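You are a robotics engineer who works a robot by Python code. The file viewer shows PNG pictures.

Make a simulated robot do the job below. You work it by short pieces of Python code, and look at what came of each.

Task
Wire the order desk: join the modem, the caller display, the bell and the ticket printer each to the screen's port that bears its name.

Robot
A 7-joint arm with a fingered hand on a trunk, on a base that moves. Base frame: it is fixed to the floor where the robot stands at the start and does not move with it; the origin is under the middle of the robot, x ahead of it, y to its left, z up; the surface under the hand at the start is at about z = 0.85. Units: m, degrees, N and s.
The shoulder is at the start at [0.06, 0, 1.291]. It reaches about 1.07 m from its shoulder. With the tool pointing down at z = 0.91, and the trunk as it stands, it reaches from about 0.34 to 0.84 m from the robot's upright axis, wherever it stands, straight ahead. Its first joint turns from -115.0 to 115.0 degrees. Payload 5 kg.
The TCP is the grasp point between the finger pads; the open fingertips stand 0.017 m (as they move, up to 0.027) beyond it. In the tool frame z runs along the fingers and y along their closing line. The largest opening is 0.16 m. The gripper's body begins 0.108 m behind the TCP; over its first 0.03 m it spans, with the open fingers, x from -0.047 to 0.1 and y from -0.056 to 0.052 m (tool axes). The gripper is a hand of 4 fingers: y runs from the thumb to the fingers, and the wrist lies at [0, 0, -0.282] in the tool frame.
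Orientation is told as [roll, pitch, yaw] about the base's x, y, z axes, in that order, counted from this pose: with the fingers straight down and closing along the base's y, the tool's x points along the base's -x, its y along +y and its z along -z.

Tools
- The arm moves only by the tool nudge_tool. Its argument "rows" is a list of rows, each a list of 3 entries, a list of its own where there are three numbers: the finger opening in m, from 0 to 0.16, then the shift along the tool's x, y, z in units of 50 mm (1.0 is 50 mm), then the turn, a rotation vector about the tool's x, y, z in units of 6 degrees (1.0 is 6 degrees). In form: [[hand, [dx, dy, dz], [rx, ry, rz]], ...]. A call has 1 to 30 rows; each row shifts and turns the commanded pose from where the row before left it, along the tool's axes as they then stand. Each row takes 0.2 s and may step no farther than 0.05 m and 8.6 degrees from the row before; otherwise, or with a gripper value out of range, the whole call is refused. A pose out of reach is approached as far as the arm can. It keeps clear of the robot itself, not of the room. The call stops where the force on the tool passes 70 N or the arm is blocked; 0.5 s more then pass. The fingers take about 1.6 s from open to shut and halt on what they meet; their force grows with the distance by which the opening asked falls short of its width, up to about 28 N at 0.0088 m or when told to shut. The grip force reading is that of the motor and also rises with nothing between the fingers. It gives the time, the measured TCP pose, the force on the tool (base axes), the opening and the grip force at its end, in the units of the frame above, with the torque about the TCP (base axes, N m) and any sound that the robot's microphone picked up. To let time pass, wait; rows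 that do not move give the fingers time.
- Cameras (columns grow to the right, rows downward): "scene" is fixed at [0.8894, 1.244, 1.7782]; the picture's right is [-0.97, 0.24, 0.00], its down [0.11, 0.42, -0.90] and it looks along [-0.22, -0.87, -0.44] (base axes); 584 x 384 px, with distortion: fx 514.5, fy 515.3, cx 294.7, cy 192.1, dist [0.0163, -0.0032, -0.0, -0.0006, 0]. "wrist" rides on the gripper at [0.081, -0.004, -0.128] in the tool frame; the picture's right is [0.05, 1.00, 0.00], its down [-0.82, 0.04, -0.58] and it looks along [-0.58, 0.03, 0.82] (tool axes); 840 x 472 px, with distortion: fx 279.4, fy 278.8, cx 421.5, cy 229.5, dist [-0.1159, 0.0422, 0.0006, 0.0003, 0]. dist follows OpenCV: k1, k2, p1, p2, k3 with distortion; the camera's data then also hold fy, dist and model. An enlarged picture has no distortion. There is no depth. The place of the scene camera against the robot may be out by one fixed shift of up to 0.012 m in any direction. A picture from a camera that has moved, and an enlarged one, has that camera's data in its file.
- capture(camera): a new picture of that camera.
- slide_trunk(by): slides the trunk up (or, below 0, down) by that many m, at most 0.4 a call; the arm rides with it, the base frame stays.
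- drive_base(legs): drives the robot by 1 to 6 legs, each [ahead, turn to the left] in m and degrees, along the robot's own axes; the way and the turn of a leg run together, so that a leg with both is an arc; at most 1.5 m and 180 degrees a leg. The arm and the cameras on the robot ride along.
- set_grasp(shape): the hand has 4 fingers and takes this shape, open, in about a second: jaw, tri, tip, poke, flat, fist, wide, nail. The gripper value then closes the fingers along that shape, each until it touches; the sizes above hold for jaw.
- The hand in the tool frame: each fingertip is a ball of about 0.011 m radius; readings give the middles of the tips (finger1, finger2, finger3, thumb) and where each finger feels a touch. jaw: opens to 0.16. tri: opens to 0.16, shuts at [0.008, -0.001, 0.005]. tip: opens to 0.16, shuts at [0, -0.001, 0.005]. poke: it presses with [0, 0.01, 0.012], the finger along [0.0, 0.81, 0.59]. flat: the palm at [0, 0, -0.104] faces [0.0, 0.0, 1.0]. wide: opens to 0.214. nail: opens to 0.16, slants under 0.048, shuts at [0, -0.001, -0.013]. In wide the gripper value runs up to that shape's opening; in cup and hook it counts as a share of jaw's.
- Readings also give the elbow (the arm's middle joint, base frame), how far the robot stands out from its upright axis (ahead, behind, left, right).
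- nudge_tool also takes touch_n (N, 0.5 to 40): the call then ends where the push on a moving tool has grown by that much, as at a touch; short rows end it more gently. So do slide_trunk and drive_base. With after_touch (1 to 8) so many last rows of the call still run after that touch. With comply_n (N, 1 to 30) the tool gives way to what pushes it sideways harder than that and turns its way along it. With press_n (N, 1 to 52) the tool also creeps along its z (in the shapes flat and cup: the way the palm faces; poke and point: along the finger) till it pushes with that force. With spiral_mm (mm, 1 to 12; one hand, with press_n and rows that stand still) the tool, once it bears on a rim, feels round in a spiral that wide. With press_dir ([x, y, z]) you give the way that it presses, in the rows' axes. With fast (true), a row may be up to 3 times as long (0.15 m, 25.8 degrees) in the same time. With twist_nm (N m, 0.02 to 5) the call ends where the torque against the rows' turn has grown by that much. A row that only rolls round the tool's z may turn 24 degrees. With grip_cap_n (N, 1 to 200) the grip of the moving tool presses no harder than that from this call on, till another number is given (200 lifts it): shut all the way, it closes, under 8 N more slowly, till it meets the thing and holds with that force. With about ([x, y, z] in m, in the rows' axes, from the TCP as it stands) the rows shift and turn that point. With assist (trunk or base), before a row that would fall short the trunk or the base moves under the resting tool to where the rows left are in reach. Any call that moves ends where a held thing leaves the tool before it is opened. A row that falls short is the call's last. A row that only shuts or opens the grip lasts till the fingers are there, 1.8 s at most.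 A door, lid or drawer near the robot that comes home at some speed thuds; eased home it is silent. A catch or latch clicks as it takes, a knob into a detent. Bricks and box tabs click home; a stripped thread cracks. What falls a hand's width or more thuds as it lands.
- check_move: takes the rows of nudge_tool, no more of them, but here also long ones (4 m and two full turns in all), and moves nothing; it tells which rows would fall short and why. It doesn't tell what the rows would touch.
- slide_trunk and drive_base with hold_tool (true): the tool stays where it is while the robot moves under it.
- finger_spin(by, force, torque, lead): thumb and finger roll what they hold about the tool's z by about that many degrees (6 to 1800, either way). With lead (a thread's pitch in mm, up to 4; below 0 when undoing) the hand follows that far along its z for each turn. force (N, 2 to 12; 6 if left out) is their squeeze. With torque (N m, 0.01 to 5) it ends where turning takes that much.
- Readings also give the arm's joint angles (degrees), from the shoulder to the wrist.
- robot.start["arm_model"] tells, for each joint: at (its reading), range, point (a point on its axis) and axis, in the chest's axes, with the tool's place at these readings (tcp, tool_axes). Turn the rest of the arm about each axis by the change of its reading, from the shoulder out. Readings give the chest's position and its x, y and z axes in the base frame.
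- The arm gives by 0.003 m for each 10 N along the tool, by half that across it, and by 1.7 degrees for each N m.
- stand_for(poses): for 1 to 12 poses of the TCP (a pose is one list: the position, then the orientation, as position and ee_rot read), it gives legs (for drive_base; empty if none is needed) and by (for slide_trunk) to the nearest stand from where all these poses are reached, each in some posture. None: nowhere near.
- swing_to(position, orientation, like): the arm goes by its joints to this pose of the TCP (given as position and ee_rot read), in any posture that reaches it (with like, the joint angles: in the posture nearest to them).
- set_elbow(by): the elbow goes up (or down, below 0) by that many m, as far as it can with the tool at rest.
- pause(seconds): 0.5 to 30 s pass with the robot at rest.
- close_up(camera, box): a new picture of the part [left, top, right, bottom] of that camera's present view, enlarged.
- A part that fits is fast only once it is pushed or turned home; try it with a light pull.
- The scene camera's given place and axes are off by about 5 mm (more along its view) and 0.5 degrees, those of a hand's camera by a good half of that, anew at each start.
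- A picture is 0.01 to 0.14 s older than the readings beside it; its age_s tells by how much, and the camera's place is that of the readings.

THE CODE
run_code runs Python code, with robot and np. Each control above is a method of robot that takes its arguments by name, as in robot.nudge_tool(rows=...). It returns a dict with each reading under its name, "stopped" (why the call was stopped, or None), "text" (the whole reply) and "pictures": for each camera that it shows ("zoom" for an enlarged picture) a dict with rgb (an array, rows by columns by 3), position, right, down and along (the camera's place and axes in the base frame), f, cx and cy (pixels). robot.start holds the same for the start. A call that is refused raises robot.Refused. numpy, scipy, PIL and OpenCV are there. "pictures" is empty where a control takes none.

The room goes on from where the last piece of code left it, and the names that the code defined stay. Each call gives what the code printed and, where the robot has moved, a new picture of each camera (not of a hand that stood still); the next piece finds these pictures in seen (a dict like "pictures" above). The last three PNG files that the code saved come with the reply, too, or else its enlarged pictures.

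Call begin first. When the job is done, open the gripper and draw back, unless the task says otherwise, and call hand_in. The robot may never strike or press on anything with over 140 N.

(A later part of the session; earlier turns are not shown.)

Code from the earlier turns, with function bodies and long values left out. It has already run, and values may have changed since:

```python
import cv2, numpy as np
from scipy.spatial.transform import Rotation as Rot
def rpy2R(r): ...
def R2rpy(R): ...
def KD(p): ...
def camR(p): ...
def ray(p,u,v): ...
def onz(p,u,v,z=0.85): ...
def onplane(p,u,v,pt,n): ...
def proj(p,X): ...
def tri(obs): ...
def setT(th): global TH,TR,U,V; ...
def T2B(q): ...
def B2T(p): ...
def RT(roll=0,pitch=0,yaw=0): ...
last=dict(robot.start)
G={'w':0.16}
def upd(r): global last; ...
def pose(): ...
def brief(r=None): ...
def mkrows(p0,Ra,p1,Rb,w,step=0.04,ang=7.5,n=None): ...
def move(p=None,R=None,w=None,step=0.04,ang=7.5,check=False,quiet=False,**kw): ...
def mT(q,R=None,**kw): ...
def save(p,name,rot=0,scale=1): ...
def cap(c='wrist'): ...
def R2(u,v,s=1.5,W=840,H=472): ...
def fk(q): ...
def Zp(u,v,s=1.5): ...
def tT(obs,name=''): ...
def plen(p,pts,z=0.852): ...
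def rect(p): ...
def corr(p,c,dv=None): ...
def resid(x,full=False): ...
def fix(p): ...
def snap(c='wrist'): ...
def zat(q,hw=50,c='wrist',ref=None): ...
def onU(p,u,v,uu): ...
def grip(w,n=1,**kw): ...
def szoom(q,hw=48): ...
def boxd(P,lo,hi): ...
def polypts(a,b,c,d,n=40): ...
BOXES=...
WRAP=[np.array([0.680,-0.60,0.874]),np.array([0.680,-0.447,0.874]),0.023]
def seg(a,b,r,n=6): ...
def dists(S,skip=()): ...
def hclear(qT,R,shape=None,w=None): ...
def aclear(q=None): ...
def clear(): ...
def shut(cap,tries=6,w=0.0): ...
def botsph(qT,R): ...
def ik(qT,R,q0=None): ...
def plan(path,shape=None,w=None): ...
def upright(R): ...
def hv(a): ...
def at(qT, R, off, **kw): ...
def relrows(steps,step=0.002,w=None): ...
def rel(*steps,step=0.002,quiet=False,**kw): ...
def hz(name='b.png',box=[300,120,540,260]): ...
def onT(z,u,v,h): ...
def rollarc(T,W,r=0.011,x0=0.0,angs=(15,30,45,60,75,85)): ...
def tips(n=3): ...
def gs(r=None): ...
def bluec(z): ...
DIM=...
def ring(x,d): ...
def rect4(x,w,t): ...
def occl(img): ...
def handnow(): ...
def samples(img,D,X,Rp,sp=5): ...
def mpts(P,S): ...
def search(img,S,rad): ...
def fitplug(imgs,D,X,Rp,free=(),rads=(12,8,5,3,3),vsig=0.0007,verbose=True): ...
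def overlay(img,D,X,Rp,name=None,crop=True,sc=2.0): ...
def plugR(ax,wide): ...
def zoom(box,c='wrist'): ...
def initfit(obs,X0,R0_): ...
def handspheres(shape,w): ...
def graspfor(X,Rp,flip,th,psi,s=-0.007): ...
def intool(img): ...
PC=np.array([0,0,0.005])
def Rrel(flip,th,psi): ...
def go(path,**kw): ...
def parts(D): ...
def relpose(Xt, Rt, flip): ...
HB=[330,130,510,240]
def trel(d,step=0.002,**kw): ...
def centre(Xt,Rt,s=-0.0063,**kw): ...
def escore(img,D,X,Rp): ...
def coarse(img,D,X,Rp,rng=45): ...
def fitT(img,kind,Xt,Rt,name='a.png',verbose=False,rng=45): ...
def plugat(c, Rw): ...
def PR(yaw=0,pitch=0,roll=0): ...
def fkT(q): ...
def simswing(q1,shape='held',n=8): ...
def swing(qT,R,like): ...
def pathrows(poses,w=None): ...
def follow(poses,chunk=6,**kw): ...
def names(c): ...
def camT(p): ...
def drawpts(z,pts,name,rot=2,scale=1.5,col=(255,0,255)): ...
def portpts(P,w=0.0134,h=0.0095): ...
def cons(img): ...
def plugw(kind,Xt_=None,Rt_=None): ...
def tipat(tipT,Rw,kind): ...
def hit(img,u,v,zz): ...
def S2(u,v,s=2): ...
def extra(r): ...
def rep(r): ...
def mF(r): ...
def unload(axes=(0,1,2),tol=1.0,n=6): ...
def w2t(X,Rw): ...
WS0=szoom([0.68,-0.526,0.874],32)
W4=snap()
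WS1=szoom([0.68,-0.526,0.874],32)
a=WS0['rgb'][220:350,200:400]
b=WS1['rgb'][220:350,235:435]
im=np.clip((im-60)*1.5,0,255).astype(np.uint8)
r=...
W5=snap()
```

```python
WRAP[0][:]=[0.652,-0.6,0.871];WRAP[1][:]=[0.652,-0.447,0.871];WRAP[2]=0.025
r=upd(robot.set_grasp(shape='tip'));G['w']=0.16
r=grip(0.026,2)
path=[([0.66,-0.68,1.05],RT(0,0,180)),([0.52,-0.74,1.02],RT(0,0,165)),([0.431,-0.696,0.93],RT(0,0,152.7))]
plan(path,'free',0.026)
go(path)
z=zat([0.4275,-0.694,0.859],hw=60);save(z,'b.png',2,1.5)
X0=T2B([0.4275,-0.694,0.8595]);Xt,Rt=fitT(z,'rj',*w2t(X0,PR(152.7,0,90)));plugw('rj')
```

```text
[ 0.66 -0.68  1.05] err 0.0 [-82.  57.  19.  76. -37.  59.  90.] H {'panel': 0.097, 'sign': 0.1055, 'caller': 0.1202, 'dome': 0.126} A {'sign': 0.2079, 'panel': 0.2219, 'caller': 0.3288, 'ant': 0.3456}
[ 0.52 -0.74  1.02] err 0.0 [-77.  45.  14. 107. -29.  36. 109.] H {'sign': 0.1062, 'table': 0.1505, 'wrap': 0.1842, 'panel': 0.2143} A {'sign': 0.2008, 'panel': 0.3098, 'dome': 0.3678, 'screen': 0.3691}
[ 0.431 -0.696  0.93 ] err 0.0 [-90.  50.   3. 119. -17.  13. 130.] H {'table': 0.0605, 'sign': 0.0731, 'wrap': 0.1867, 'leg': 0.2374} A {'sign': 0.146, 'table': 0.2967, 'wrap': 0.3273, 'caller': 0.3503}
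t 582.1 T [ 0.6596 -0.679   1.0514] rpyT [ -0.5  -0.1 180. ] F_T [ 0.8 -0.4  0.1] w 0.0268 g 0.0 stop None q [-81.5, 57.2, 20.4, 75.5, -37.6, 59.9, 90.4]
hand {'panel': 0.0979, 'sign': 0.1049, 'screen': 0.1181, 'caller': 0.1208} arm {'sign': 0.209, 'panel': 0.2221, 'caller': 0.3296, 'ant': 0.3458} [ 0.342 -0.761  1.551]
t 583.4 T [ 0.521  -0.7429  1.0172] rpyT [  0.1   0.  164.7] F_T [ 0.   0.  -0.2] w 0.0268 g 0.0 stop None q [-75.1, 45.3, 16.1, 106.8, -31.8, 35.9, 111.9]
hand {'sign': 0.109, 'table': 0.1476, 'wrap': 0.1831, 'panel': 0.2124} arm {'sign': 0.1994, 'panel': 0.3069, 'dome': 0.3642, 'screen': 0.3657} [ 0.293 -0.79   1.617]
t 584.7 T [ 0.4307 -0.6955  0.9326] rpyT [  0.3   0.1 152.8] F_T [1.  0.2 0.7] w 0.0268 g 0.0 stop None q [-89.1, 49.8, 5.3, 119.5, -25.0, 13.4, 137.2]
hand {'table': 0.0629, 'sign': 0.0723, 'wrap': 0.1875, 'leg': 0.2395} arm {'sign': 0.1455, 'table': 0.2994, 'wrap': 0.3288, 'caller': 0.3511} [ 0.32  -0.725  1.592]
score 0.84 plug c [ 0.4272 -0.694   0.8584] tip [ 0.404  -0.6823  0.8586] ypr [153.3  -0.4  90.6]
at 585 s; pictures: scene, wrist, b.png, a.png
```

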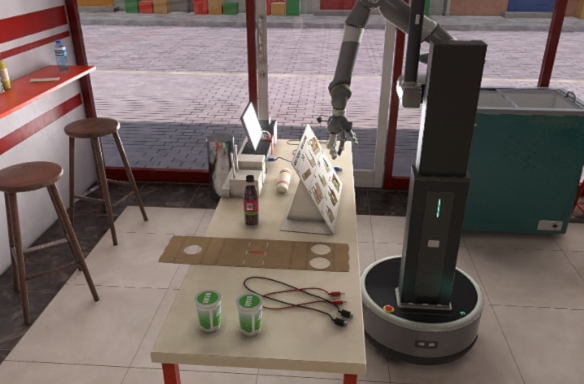

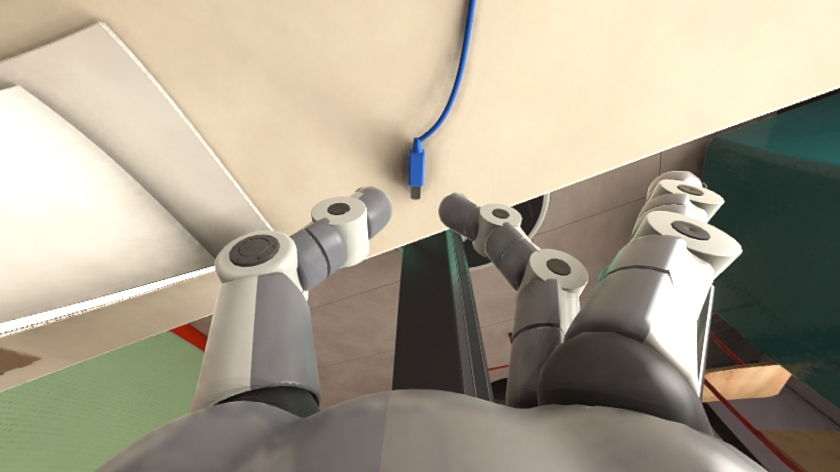

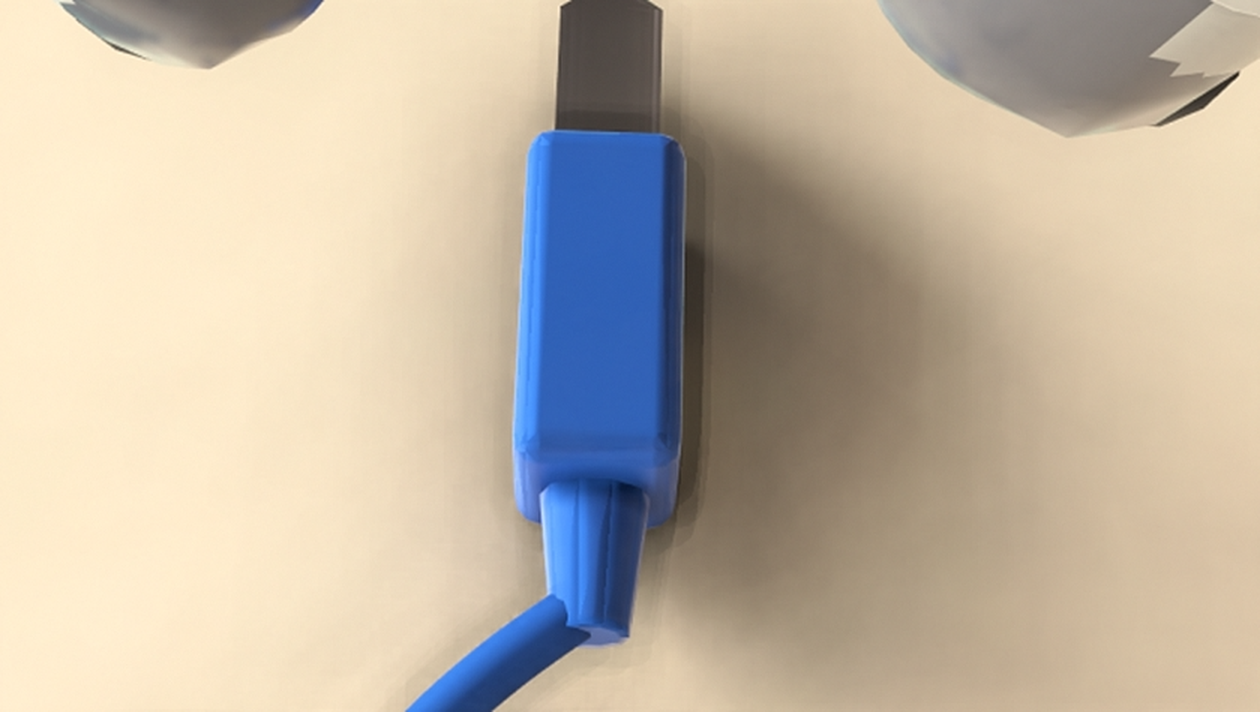

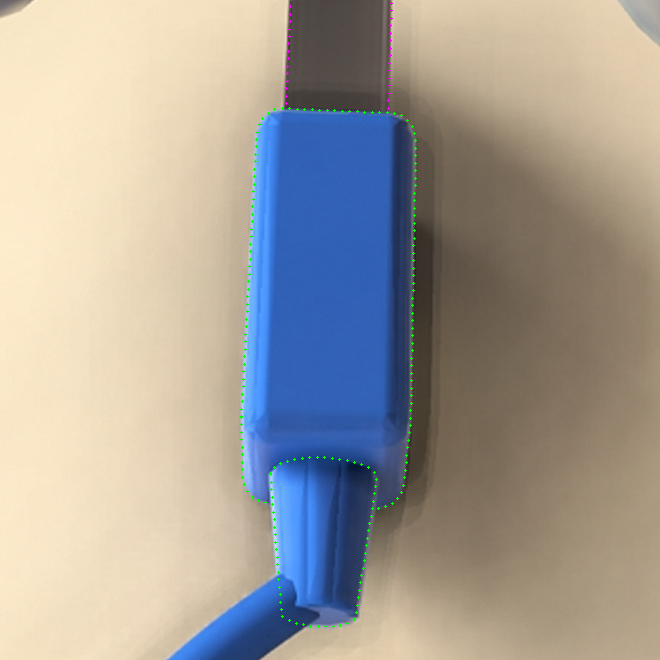

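```python
def pick(c,yaw,wopen=0.024,wcl=(0.016,0.011,0.006),zl=0.8695,lift=0.03,R=None):
    R=RT(0,0,yaw) if R is None else R
    off=TR.T@R@PC;c=np.array([c[0]-off[0],c[1]-off[1]])
    mT([c[0],c[1],0.887],R,w=wopen,step=0.01,quiet=True)
    r=mT([c[0],c[1],zl],R,step=0.002,touch_n=1.5)
    for w_ in wcl: r=grip(w_,2,grip_cap_n=200)
    brief(r)
    if lift: r=rel([0,0,0.01],step=0.003,quiet=True);r=rel([0,0,lift-0.01],step=0.006)
    return r
pick([0.4272,-0.694],153.3)
z=hz('b.png',HB)
Xt,Rt=fitT(z,'rj',*w2t(T2B([0.4272,-0.694,0.889]),PR(153.3,0,90)));plugw('rj')
```

```text
t 588.2 T [ 0.4255 -0.6932  0.8701] rpyT [ -0.1  -0.3 153.4] F_T [ 0.6 -0.  -0.7] w 0.0228 g 0.1 stop None q [-91.2, 58.9, 3.0, 115.5, -22.9, 7.1, 138.2]
t 591.9 T [ 0.4255 -0.6933  0.8702] rpyT [ -0.1  -0.3 153.4] F_T [-0.2 -0.2 -0.7] w 0.0112 g 17.2 stop None q [-91.2, 58.9, 3.0, 115.5, -22.9, 7.1, 138.2]
    touch: [-, [0.0007, 0.0061, 0.0041], -, [-0.0007, -0.0062, 0.004]]
t 594.2 T [ 0.4263 -0.693   0.901 ] rpyT [ -0.1  -0.3 153.4] F_T [-0.4 -0.   0.4] w 0.0112 g 17.0 stop None q [-90.4, 54.5, 3.9, 117.9, -22.8, 9.7, 136.6]
    touch: [-, [-0.0004, 0.0054, 0.0045], -, [0.0002, -0.0054, 0.0036]]
score 0.79 plug c [ 0.4273 -0.6932  0.8893] tip [ 0.404  -0.6818  0.8899] ypr [153.9  -1.3  86.8]
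at 594 s; pictures: scene, wrist, b.png, a.png
```

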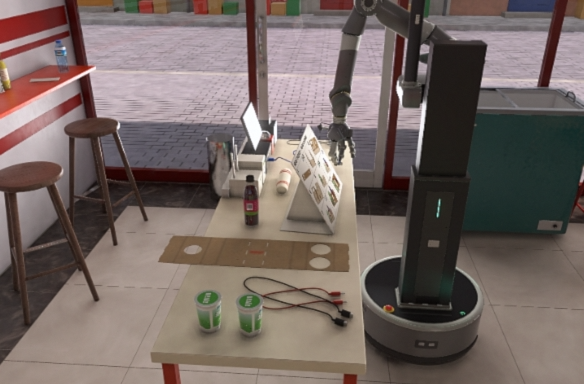

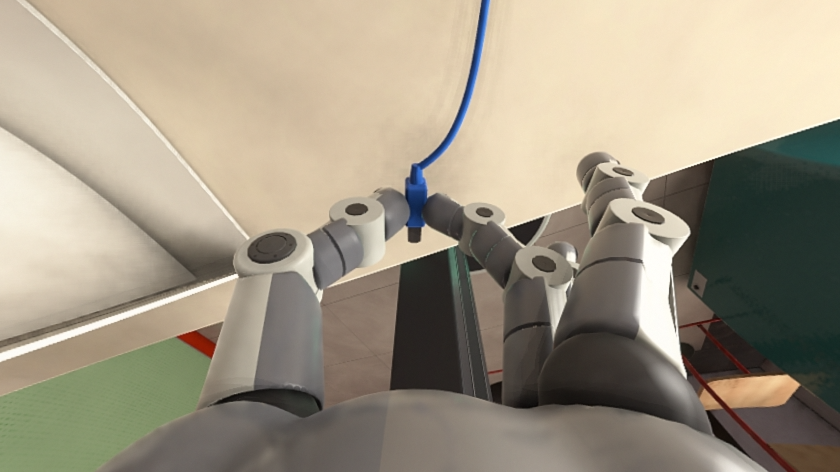

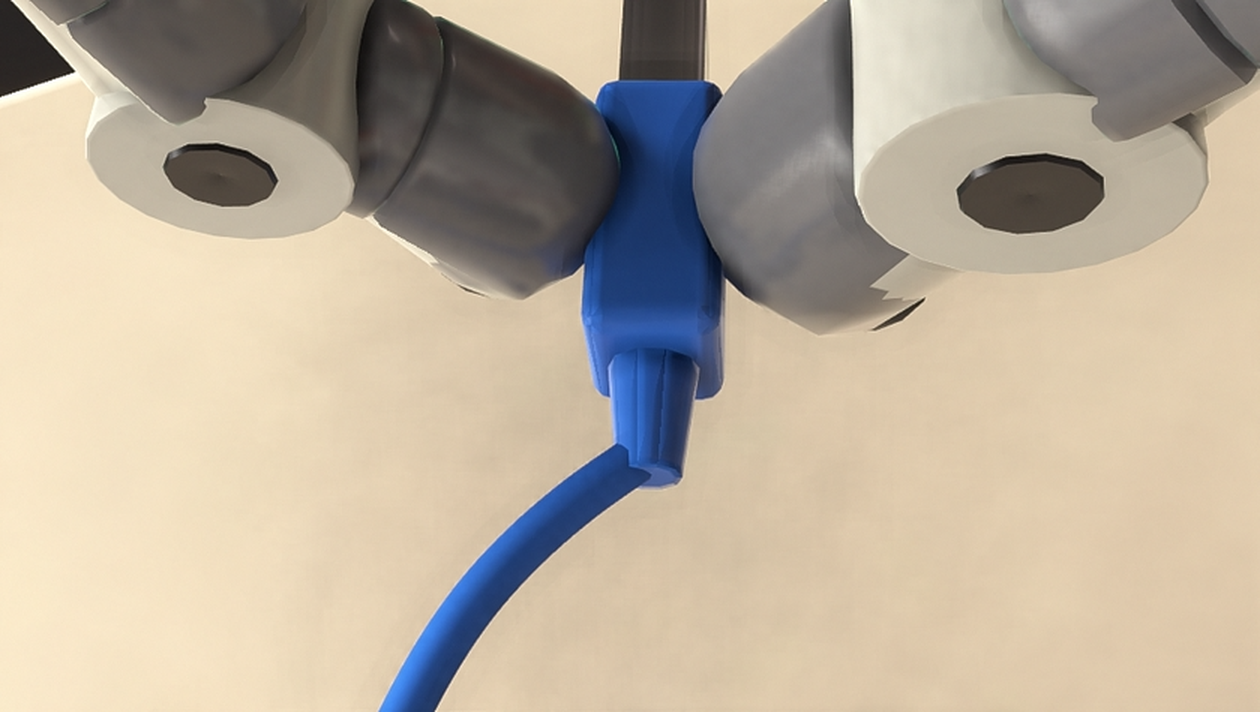

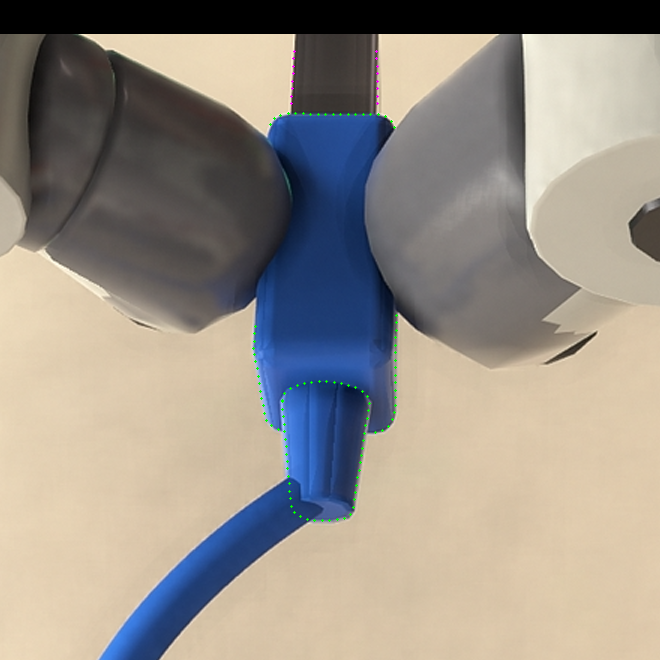

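```python
path=[([0.36,-0.74,0.90],RT(0,5,165)),([0.30,-0.80,0.87],RT(0,20,165)),([0.28,-0.82,0.80],RT(0,40,160)),([0.29,-0.83,0.75],RT(0,50,155))]
plan(path,'held')
def chk(path):
    rows=pathrows(path)
    p0,R0_=pose();rows=[]
    for qT,R in path:
        rows+=mkrows(p0,R0_,T2B(qT),R,G['w'],n=max(1,30//len(path)));p0,R0_=T2B(qT),R
    print(robot.check_move(rows=rows)['text'])
chk(path)
```

```text
[ 0.36 -0.74  0.9 ] err 0.0 [-96.  53.  -7. 132. -20. -12. 133.] H {'table': 0.0301, 'sign': 0.1384, 'leg': 0.2001, 'wrap': 0.2643} A {'sign': 0.2207, 'table': 0.2663, 'wrap': 0.372, 'leg': 0.4065}
[ 0.3  -0.8   0.87] err 0.0 [-95.  67. -14. 143.   7. -58. 129.] H {'table': 0.0396, 'leg': 0.1524, 'sign': 0.2134, 'wrap': 0.3437} A {'table': 0.2569, 'sign': 0.3114, 'leg': 0.3764, 'wrap': 0.4562}
[ 0.28 -0.82  0.8 ] err 0.0 [ -85.   94.   -4.  134.   40. -106.  138.] H {'table': 0.0604, 'leg': 0.1454, 'sign': 0.2298, 'wrap': 0.3746} A {'table': 0.2326, 'sign': 0.2641, 'leg': 0.3655, 'wrap': 0.4154}
[ 0.29 -0.83  0.75] err 0.0 [ -81.  106.   -0.  121.   52. -119.  142.] H {'table': 0.0717, 'leg': 0.1408, 'sign': 0.2375, 'wrap': 0.3754} A {'table': 0.1883, 'sign': 0.2572, 'leg': 0.3395, 'wrap': 0.3882}
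would fall short: row 14, 26, 27, 28 (row 14: the arm would meet the robot's body; short by 0.005 m and 1.0 degrees; the last pose is in reach with the trunk moved by -0.05 m; with assist the robot looks for a place from which the rows are in reach)
fingertips at the last pose, as now bent (base frame): [[-0.036, -0.964, 0.768], [0.006, -0.893, 0.745], [-0.063, -0.939, 0.722], [0.026, -0.87, 0.746]]
at 594 s; pictures: scene, wrist
```

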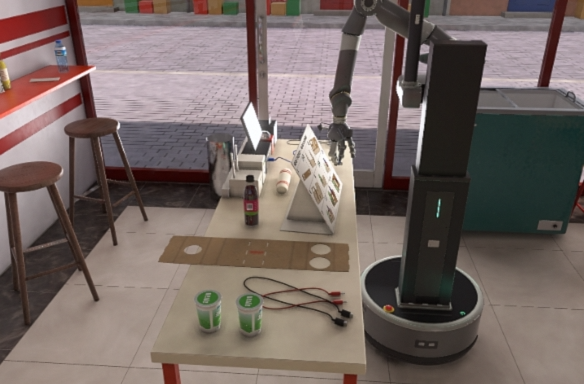

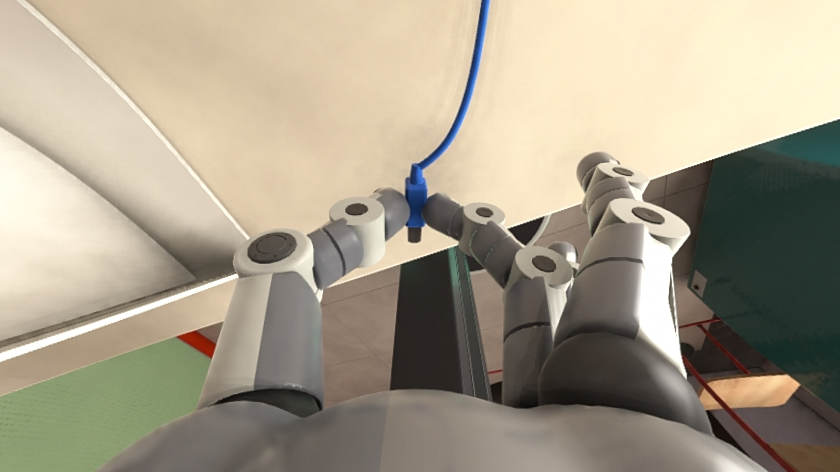

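```python
mT([0.40,-0.73,0.91],RT(0,0,160),step=0.015)
r=upd(robot.drive_base(legs=[[-0.2,0]],hold_tool=True));brief(r);clear()
def basT():
    b=last['robot x, y, heading'];return B2T([b[0],b[1],0])[:2].round(3),b[2]
print(basT())
plan(path,'held');chk(path)
```

```text
t 595.5 T [ 0.3986 -0.7312  0.9088] rpyT [ -0.2   0.4 159.9] F_T [-0.2 -0.6  0.2] w 0.0112 g 17.4 stop None q [-86.5, 52.0, 2.6, 123.6, -26.1, 5.2, 131.2]
    touch: [-, [-0.0001, 0.0055, 0.0041], -, [-0.0001, -0.0059, 0.0043]]
t 600.4 T [ 0.3986 -0.7312  0.9089] rpyT [ -0.1   0.4 159.9] F_T [ 0.1 -0.1 -0.8] w 0.0106 g 15.4 stop None q [-53.4, 54.4, 10.1, 115.2, -40.8, 15.3, 111.3]
    touch: [-, [-0.0001, 0.0065, 0.0043], -, [0.0, -0.0056, 0.0039]]
hand {'table': 0.0393, 'sign': 0.1159, 'leg': 0.194, 'wrap': 0.2221} arm {'sign': 0.1818, 'table': 0.2751, 'wrap': 0.3386, 'screen': 0.3679} [ 0.273 -0.719  1.565]
(array([ 0.   , -0.465]), -108.9)
[ 0.36 -0.74  0.9 ] err 0.0 [-57.  53.   1. 123. -39.  -2. 112.] H {'table': 0.0301, 'sign': 0.1385, 'leg': 0.2001, 'wrap': 0.2644} A {'sign': 0.2207, 'table': 0.2663, 'wrap': 0.372, 'leg': 0.4065}
[ 0.3  -0.8   0.87] err 0.0 [-50.  61.  -9. 129. -24. -38. 103.] H {'table': 0.0396, 'leg': 0.1524, 'sign': 0.2135, 'wrap': 0.3438} A {'table': 0.2569, 'sign': 0.3188, 'leg': 0.3764, 'wrap': 0.4562}
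[ 0.28 -0.82  0.8 ] err 0.0 [-32.  82.  -4. 123. -11. -74.  97.] H {'table': 0.0604, 'leg': 0.1454, 'sign': 0.23, 'wrap': 0.3747} A {'table': 0.2326, 'sign': 0.3326, 'leg': 0.3655, 'wrap': 0.4931}
[ 0.29 -0.83  0.75] err 0.0 [-24.  95.  -0. 112.  -7. -86.  96.] H {'table': 0.0718, 'leg': 0.1408, 'sign': 0.2377, 'wrap': 0.3755} A {'table': 0.2099, 'sign': 0.3076, 'leg': 0.3578, 'wrap': 0.4878}
every row is in reach
fingertips at the last pose, as now bent (base frame): [[-0.035, -0.963, 0.77], [0.008, -0.891, 0.747], [-0.063, -0.937, 0.724], [0.026, -0.868, 0.748]]
at 601 s; pictures: scene, wrist
```

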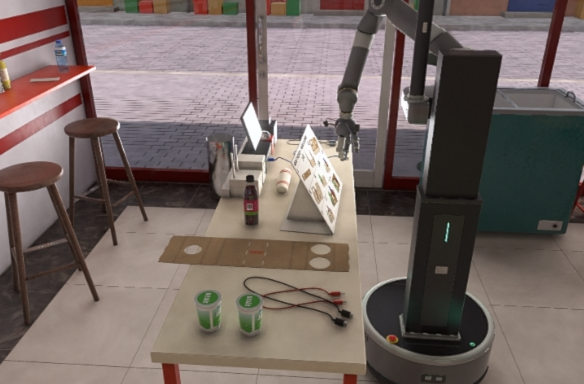

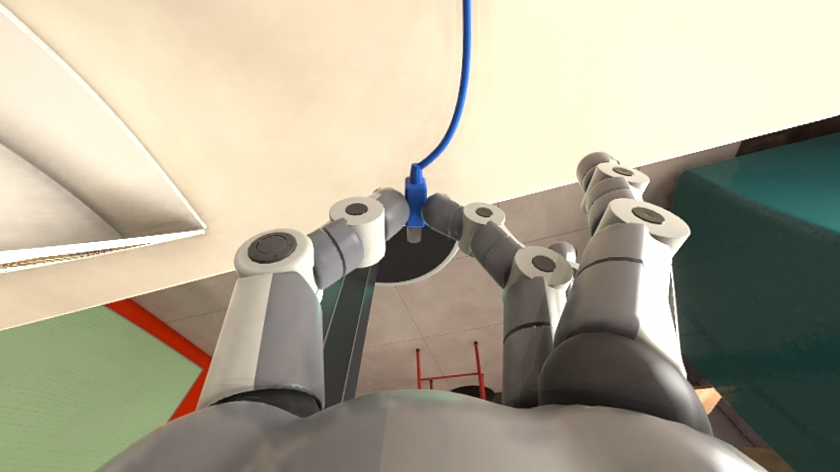

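```python
go(path[:3],step=0.015,ang=4,touch_n=4)
save(snap(),'a.png',1*0,1.5)
save(szoom([0.48,-0.8,0.85],70),'b.png',scale=2)
```

```text
t 602.6 T [ 0.3613 -0.7408  0.9011] rpyT [  0.    4.8 165.1] F_T [ 0.5 -0.5 -0.5] w 0.0106 g 15.8 stop None q [-57.2, 53.3, 1.1, 122.8, -40.8, -1.2, 113.7]
    touch: [-, [0.0005, 0.0056, 0.0036], -, [0.0001, -0.0056, 0.0041]]
hand {'table': 0.0312, 'sign': 0.1388, 'leg': 0.1834, 'wrap': 0.2637} arm {'sign': 0.2196, 'table': 0.267, 'wrap': 0.3712, 'leg': 0.407} [ 0.279 -0.703  1.571]
t 607.1 T [ 0.3002 -0.7988  0.8681] rpyT [ -0.3  20.2 165.1] F_T [-0.4  1.  -0.7] w 0.0106 g 15.6 stop None q [-55.1, 62.4, -13.8, 129.4, -26.1, -42.0, 110.8]
    touch: [-, [-0.0006, 0.0064, 0.004], -, [-0.0001, -0.006, 0.004]]
hand {'table': 0.0393, 'leg': 0.1449, 'sign': 0.2124, 'wrap': 0.3435} arm {'table': 0.2561, 'sign': 0.3196, 'leg': 0.3762, 'wrap': 0.4573} [ 0.287 -0.737  1.517]
t 610.7 T [ 0.2806 -0.8181  0.7997] rpyT [ -0.1  39.9 159.8] F_T [-0.6  0.2 -0.6] w 0.0106 g 15.9 stop None q [-40.1, 82.4, -9.5, 123.5, -7.3, -79.0, 106.2]
    touch: [-, [-0.0003, 0.0053, 0.0039], -, [-0.0008, -0.0062, 0.0044]]
hand {'table': 0.0601, 'leg': 0.1461, 'sign': 0.228, 'wrap': 0.3733} arm {'table': 0.2326, 'sign': 0.3316, 'leg': 0.3665, 'wrap': 0.492} [ 0.243 -0.825  1.384]
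at 611 s; pictures: scene, wrist, a.png, b.png
```

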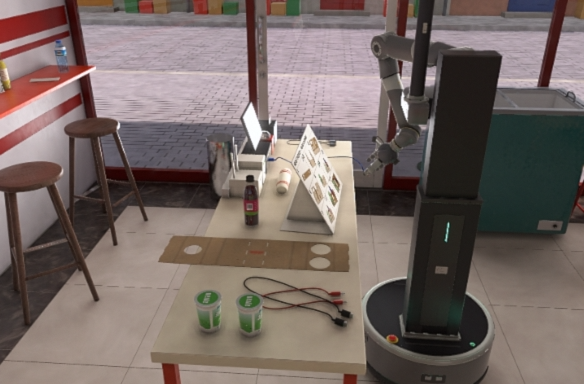

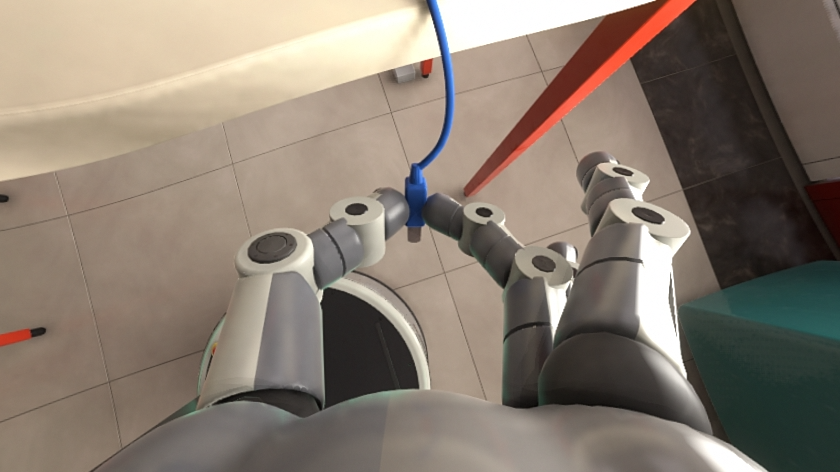

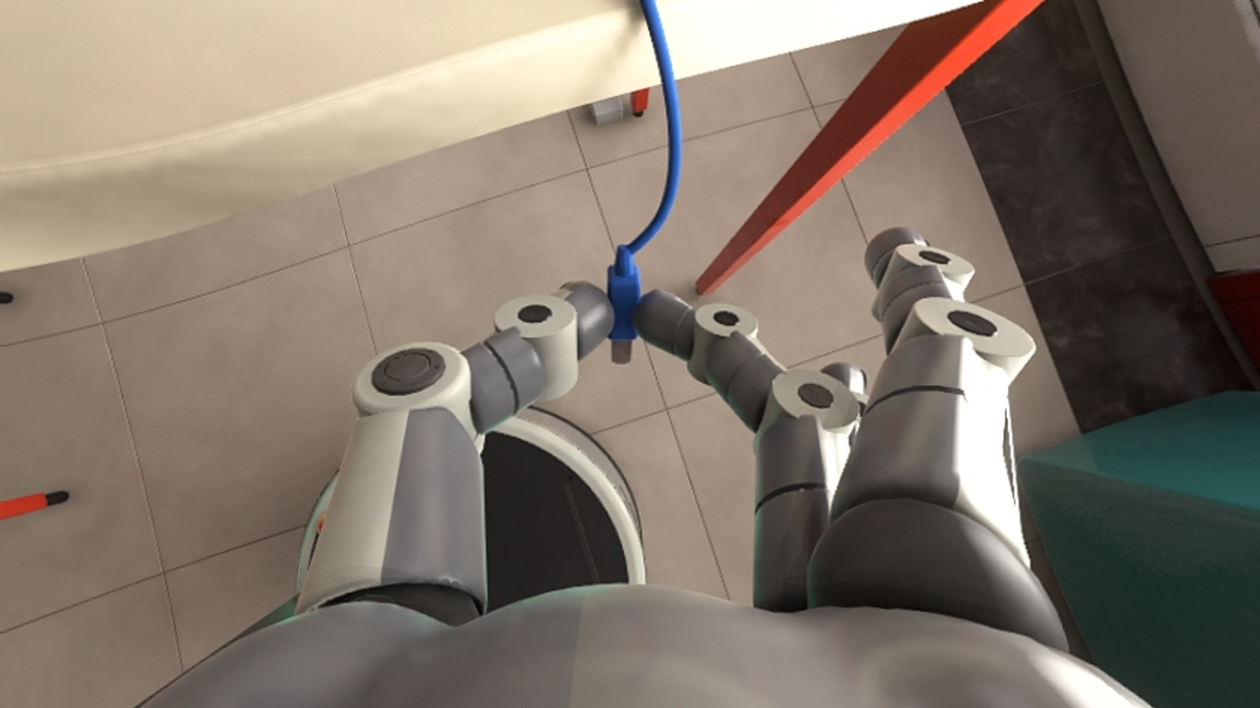

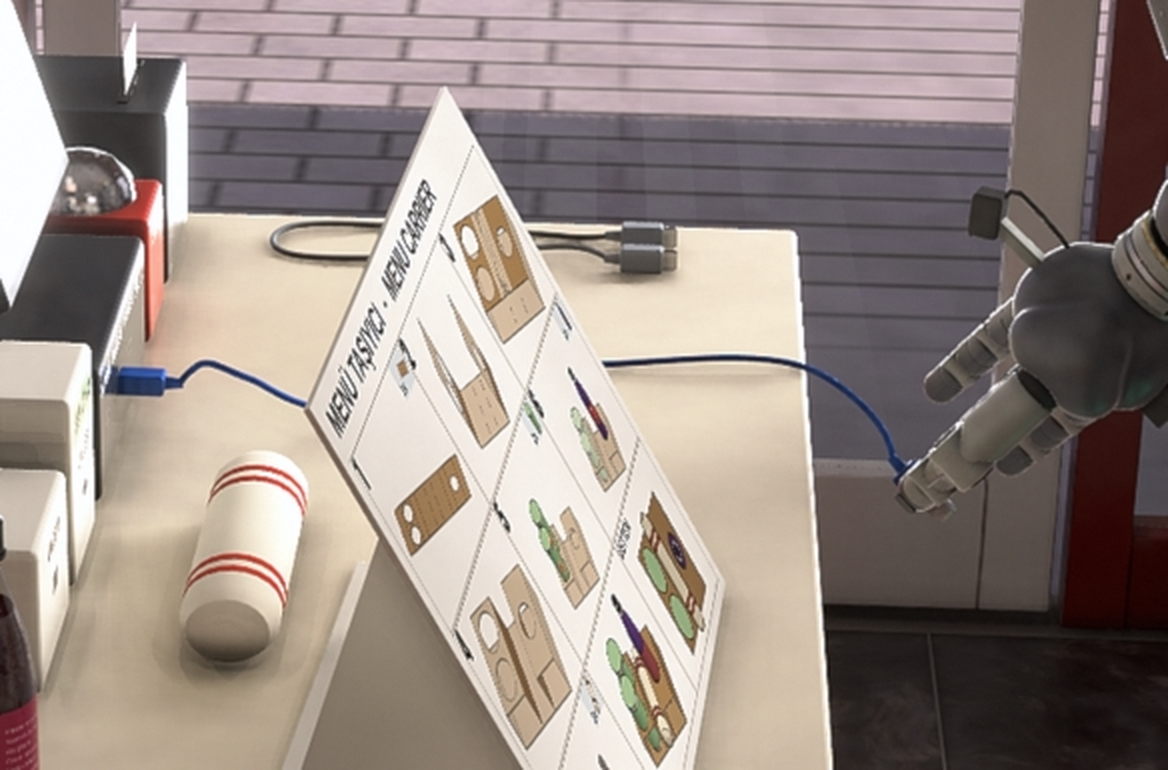

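```python
mT([0.30,-0.82,0.775],RT(0,50,160),step=0.01,ang=3)
for w_ in(0.010,0.014,0.02,0.03,0.05): r=grip(w_,2)
r=upd(robot.pause(seconds=3));brief(r)
w=snap();save(w,'a.png',0,1.5)
zs=szoom([0.34,-0.82,0.77],40);save(zs,'b.png',scale=2)
```

```text
t 612.0 T [ 0.2971 -0.8213  0.7759] rpyT [  0.4  49.8 160.3] F_T [-0.5  0.7 -0.8] w 0.0106 g 15.6 stop None q [-34.6, 91.8, -6.4, 115.3, -5.0, -90.6, 105.6]
    touch: [-, [0.0003, 0.0061, 0.0041], -, [0.0002, -0.0062, 0.0041]]
t 620.0 T [ 0.2989 -0.8229  0.778 ] rpyT [  0.4  49.8 160.2] F_T [-0.  -0.5  0. ] w 0.0507 g 0.0 stop None q [-34.6, 91.6, -6.5, 115.5, -5.0, -90.6, 105.7]
at 620 s; pictures: scene, wrist, a.png, b.png
```

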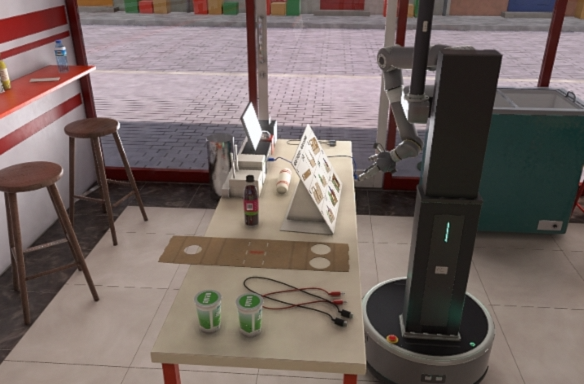

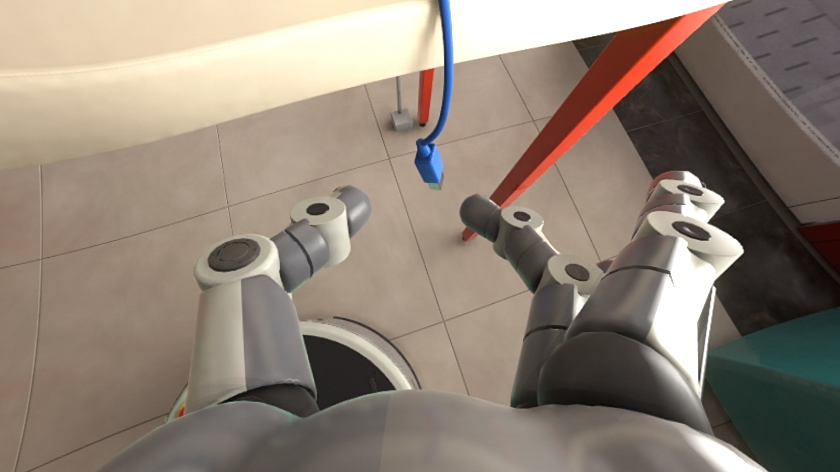

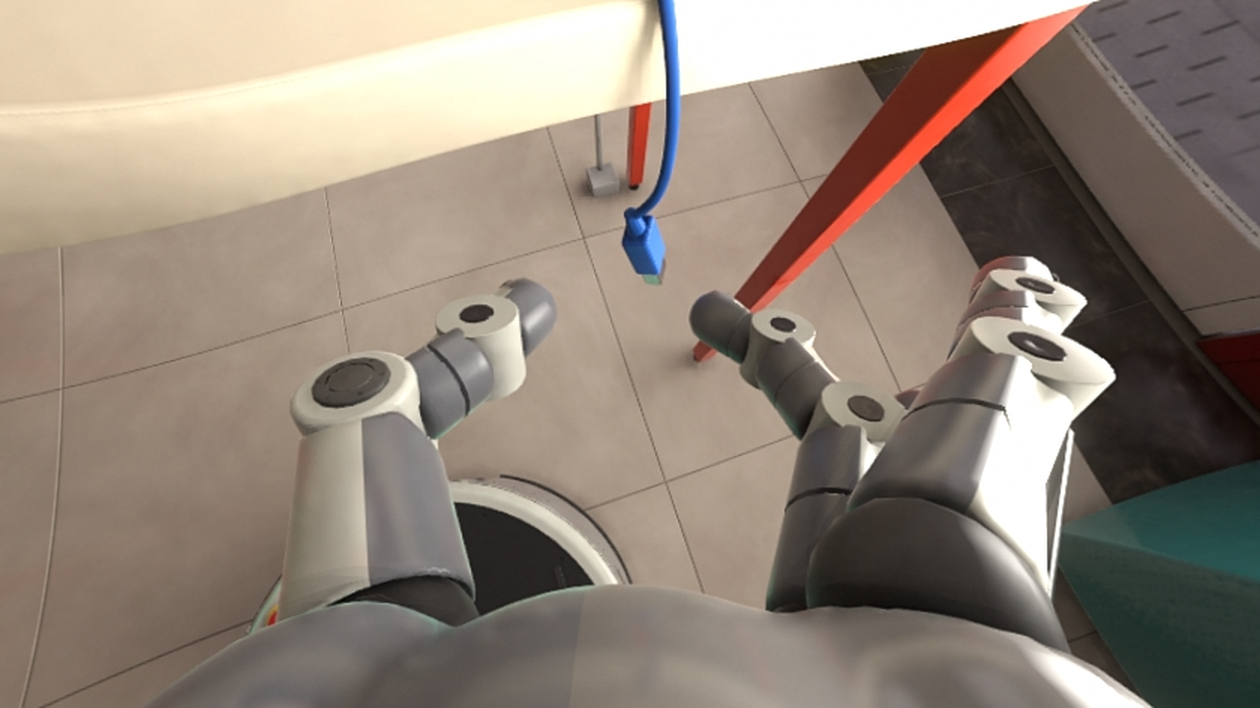

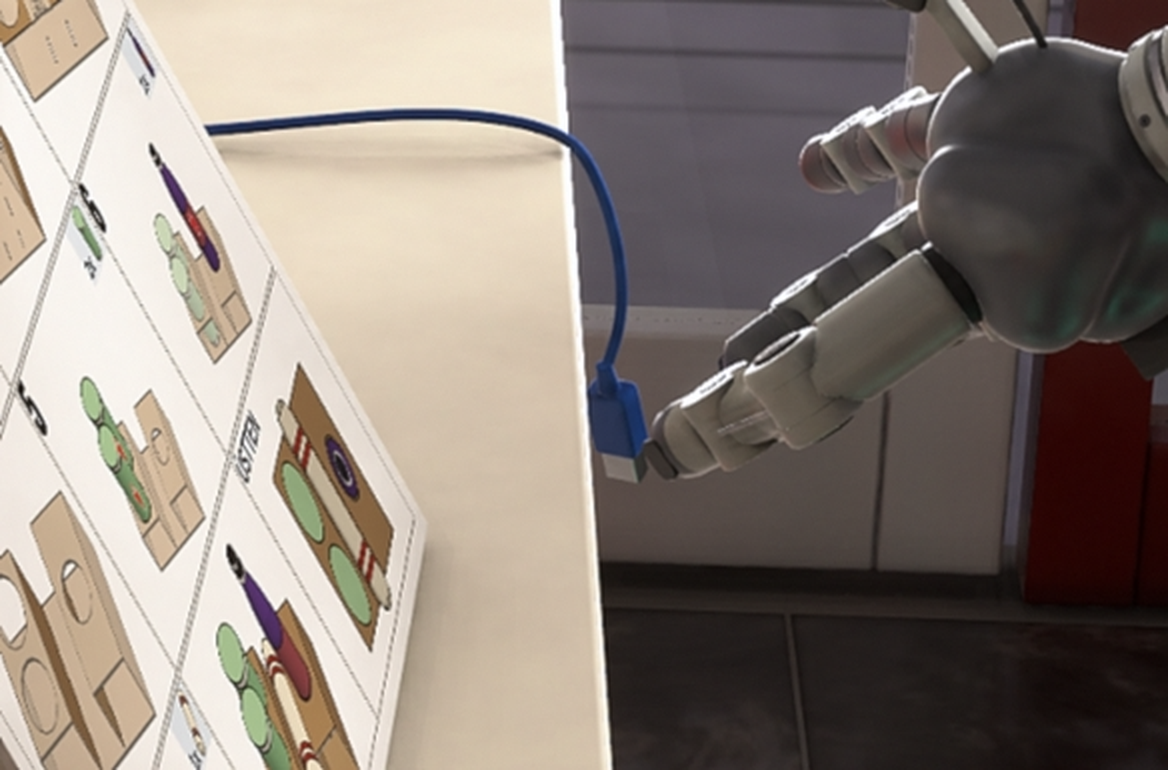

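```python
boot=B2T(tri([(w,635/1.5,212/1.5),(zs,605/2,367/2)])[0] if isinstance(tri([(w,635/1.5,212/1.5),(zs,605/2,367/2)]),tuple) else tri([(w,635/1.5,212/1.5),(zs,605/2,367/2)]))
print(boot)
h1=zoom([430-60,165-34,430+60,165+34]);save(h1,'a.png',0,1.5)
```

```text
[ 0.3397 -0.8411  0.7736]
at 620 s; pictures: a.png
```

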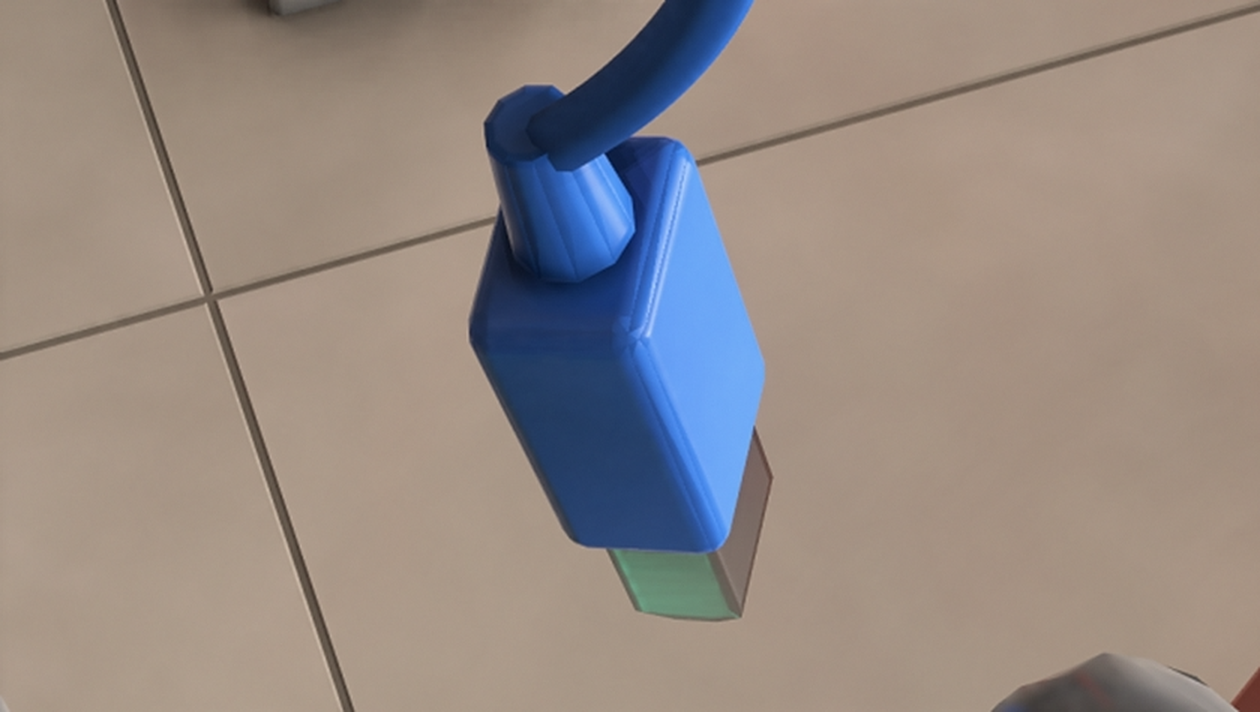

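```python
def multifit(imgs,kind,X0,ax,n=12,name='a.png',jit=0):
    D=DIM[kind];res=[]
    ax=np.array(ax,float);ax/=np.linalg.norm(ax)
    e1=np.cross(ax,[0.3,0.9,0.1]);e1/=np.linalg.norm(e1);e2=np.cross(ax,e1)
    for a in np.arange(n)*np.pi/n:
        R0_=plugR(ax,e1*np.cos(a)+e2*np.sin(a))
        try:
            X,Rp,_,dv=fitplug(imgs,D,X0,R0_,rads=(30,20,12,8,5,3),verbose=False)
            res.append((np.mean([escore(im,D,X+d,Rp) for im,d in zip(imgs,dv)]),X,Rp,dv))
        except Exception as e: pass
    res.sort(key=lambda r:-r[0])
    for s,X,Rp,dv in res[:3]: print('%.2f'%s,B2T(X).round(4),B2T(Rp[:,0]).round(2),B2T(Rp[:,1]).round(2))
    s,X,Rp,dv=res[0]
    if name: overlay(imgs[-1],D,X+dv[-1],Rp,name,sc=1.5)
    return X,Rp
tipB=tri([(h1,715/1.5,555/1.5),(zs,628/2,474/2)])[0];bootB=tri([(h1,522/1.5,122/1.5),(zs,605/2,367/2)])[0]
print(B2T(tipB),B2T(bootB),np.linalg.norm(tipB-bootB))
ax=(tipB-bootB)/np.linalg.norm(tipB-bootB)
XA,RA=multifit([h1],'rj',bootB+ax*0.023,ax,n=6)
```

```text
[ 0.3287 -0.8523  0.7284] [ 0.3397 -0.8387  0.7745] 0.04937327073297535
0.75 [ 0.3362 -0.8454  0.7567] [-0.23 -0.25 -0.94] [ 0.85 -0.52 -0.07]
0.46 [ 0.3318 -0.8441  0.7625] [-0.34 -0.25 -0.91] [ 0.87 -0.45 -0.2 ]
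0.45 [ 0.3349 -0.845   0.7569] [-0.31 -0.23 -0.92] [ 0.14 -0.97  0.2 ]
at 620 s; pictures: a.png
```

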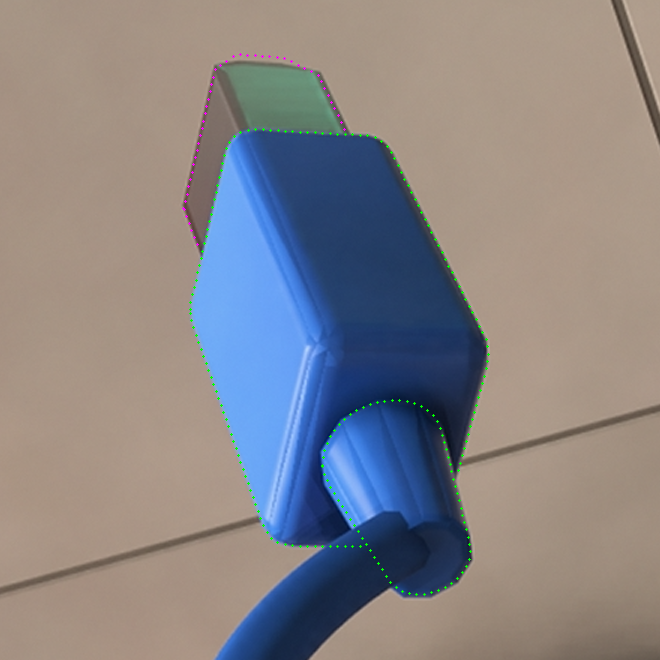

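```python
print(BOXES)
for th in(-5,0,5,10,15):
  for psi in(0,):
    g=graspfor(XA,RA,False,th,psi,s=-0.006)
    q,e=ik(*g,[-50,100,0,90,60,-90,60])
    print(th,psi,g[0].round(3),R2rpy(TR.T@g[1]).round(0),'z',B2T(g[1][:,2]).round(2),hclear(*g,'tip',0.03),q.round(0),round(e,1),aclear(q))
for th in(0,5,10):
    g=graspfor(T2B([0.740-0.005-0.013,-0.437,0.889]),PR(0,0,0),False,th,0,s=-0.006)
    q,e=ik(*g,[-90,70,0,70,-30,40,-80]);print('modem',th,hclear(*g,'held',0.016),q.round(0),round(e,1),aclear(q))
```

```text
{'modem': ([0.7425, -0.488, 0.85], [0.86, -0.388, 0.928]), 'caller': ([0.7425, -0.596, 0.85], [0.86, -0.512, 0.956]), 'screen': ([0.7425, -0.83, 0.85], [0.86, -0.622, 0.929]), 'bell': ([0.7425, -0.928, 0.85], [0.86, -0.857, 0.929]), 'dome': ([0.748, -0.922, 0.92], [0.81, -0.863, 0.955]), 'printer': ([0.7425, -1.066, 0.85], [0.86, -0.954, 0.962]), 'table': ([0.357, -1.088, 0.818], [0.89, 0.5, 0.85]), 'bottle': ([0.704, -0.201, 0.85], [0.76, -0.145, 1.04]), 'leg': ([0.375, -1.07, 0.0], [0.41, -1.035, 0.82])}
-5 0 [ 0.335 -0.848  0.764] [ -12.   75. -137.] z [ 0.54  0.8  -0.26] {'table': -0.0037, 'leg': 0.0753, 'sign': 0.2927, 'bell': 0.3026} [ -23.  128.  -35.   12.  -43. -131.  172.] 7.1 ({'table': 0.1109, 'leg': 0.1303, 'sign': 0.4043, 'printer': 0.4965}, array([ 0.091, -0.793,  1.112]))
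0 0 [ 0.335 -0.848  0.764] [  -9.   70. -133.] z [ 0.52  0.78 -0.34] {'table': -0.0093, 'leg': 0.0746, 'sign': 0.293, 'bell': 0.3006} [ -35.  123.  -52.   29.  -22. -135.  167.] 0.1 ({'table': 0.103, 'leg': 0.125, 'sign': 0.3734, 'printer': 0.4882}, array([ 0.149, -0.794,  1.141]))
5 0 [ 0.335 -0.848  0.764] [  -6.   65. -130.] z [ 0.5   0.76 -0.42] {'table': -0.0145, 'leg': 0.0743, 'sign': 0.2935, 'bell': 0.2986} [ -42.  119.  -50.   42.  -26. -132.  159.] 0.0 ({'table': 0.0998, 'leg': 0.1252, 'sign': 0.3478, 'wrap': 0.4756}, array([ 0.194, -0.787,  1.167]))
10 0 [ 0.335 -0.847  0.765] [  -5.   60. -128.] z [ 0.47  0.73 -0.5 ] {'table': -0.0155, 'leg': 0.0744, 'sign': 0.294, 'bell': 0.2967} [ -47.  115.  -51.   51.  -28. -128.  153.] 0.0 ({'table': 0.0987, 'leg': 0.1271, 'sign': 0.3251, 'wrap': 0.4586}, array([ 0.226, -0.775,  1.186]))
15 0 [ 0.335 -0.847  0.765] [  -4.   55. -127.] z [ 0.44  0.69 -0.57] {'table': -0.0155, 'leg': 0.075, 'sign': 0.2946, 'bell': 0.2948} [ -52.  113.  -52.   59.  -30. -124.  148.] 0.0 ({'table': 0.0996, 'leg': 0.1304, 'sign': 0.3029, 'wrap': 0.4427}, array([ 0.252, -0.76 ,  1.2  ]))
modem 0 {'modem': 0.0116, 'caller': 0.0122, 'table': 0.0231, 'wrap': 0.0305} [-91.  82.  11.  47. -26.  60. -97.] 0.0 ({'sign': 0.096, 'ant': 0.13, 'panel': 0.144, 'caller': 0.1631}, array([ 0.389, -0.51 ,  1.389]))
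modem 5 {'modem': 0.0124, 'caller': 0.0173, 'table': 0.0227, 'wrap': 0.0306} [-90.  78.  12.  57. -26.  47. -91.] 0.0 ({'sign': 0.0777, 'ant': 0.1465, 'panel': 0.1596, 'caller': 0.1663}, array([ 0.387, -0.517,  1.418]))
modem 10 {'modem': 0.0137, 'caller': 0.0223, 'table': 0.0224, 'wrap': 0.0306} [-89.  75.  12.  65. -26.  36. -85.] 0.0 ({'sign': 0.0542, 'ant': 0.1631, 'caller': 0.17, 'panel': 0.1761}, array([ 0.384, -0.521,  1.439]))
at 620 s; pictures: none, as the robot has not moved
```

```python
def multifit(imgs,kind,X0,ax,n=6,name='a.png'):
    D=DIM[kind];res=[]
    ax=B2T(np.array(ax,float));ax/=np.linalg.norm(ax)
    e1=np.cross(ax,[0.3,0.9,0.1]);e1/=np.linalg.norm(e1);e2=np.cross(ax,e1)
    for a in np.arange(n)*np.pi/n:
        R0_=plugR(ax,e1*np.cos(a)+e2*np.sin(a))
        try:
            X,Rp,_,dv=fitplug(imgs,D,X0,R0_,rads=(30,20,12,8,5,3),verbose=False)
            res.append((np.mean([escore(im,D,X+d,Rp) for im,d in zip(imgs,dv)]),X,Rp,dv))
        except Exception as e: pass
    res.sort(key=lambda r:-r[0])
    for s,X,Rp,dv in res[:3]: print('%.2f'%s,B2T(X).round(4),B2T(Rp[:,0]).round(2),B2T(Rp[:,1]).round(2))
    s,X,Rp,dv=res[0]
    if name: overlay(imgs[-1],D,X+dv[-1],Rp,name,sc=1.5)
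    return X,Rp
def face(Rp,d):
    # roll the plug frame by k*90 deg so that its z faces direction d (T) best
    c=[Rp@Rot.from_euler('x',90*k,degrees=True).as_matrix() for k in range(4)]
    k=int(np.argmax([B2T(R[:,2])@np.array(d) for R in c]));return c[k],k
Rn,k=face(RA,[-1,0,0]);print(k)
g=graspfor(XA,Rn,False,15,0,s=0)
pre=(g[0]-B2T(g[1][:,2])*0.035,g[1])
plan([pre,g],'free',0.03)
grip(0.032,1)
go([pre],step=0.01,ang=4)
z=zoom([340,130,500,220]);Xt,Rt=fitT(z,'rj',*w2t(XA,RA));plugw('rj')
```

```text
1
[ 0.307 -0.821  0.768] err 0.0 [ -19.  112.    7.  103.   12. -123.   87.] H {'table': 0.0582, 'leg': 0.1729, 'sign': 0.2147, 'wrap': 0.3532} A {'table': 0.192, 'sign': 0.2547, 'leg': 0.3717, 'wrap': 0.4645}
[ 0.332 -0.842  0.758] err 0.0 [ -22.  112.    8.   99.   12. -118.   87.] H {'table': 0.0513, 'leg': 0.1387, 'sign': 0.2154, 'wrap': 0.3415} A {'table': 0.1663, 'sign': 0.2388, 'leg': 0.3531, 'wrap': 0.4418}
t 623.5 T [ 0.3051 -0.82    0.7683] rpyT [  46.2   62.2 -169.2] F_T [-0.3  0.1  1.6] w 0.0326 g 0.0 stop None q [-21.6, 110.0, 5.9, 105.0, 14.4, -123.0, 89.7]
hand {'table': 0.059, 'leg': 0.161, 'sign': 0.2153, 'wrap': 0.3541} arm {'table': 0.1952, 'sign': 0.2592, 'leg': 0.3701, 'wrap': 0.4676} [ 0.129 -0.846  1.203]
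score 0.83 plug c [ 0.3357 -0.8455  0.7559] tip [ 0.3297 -0.8521  0.7315] ypr [-132.    70.   -11.2]
at 623 s; pictures: scene, wrist, a.png
```

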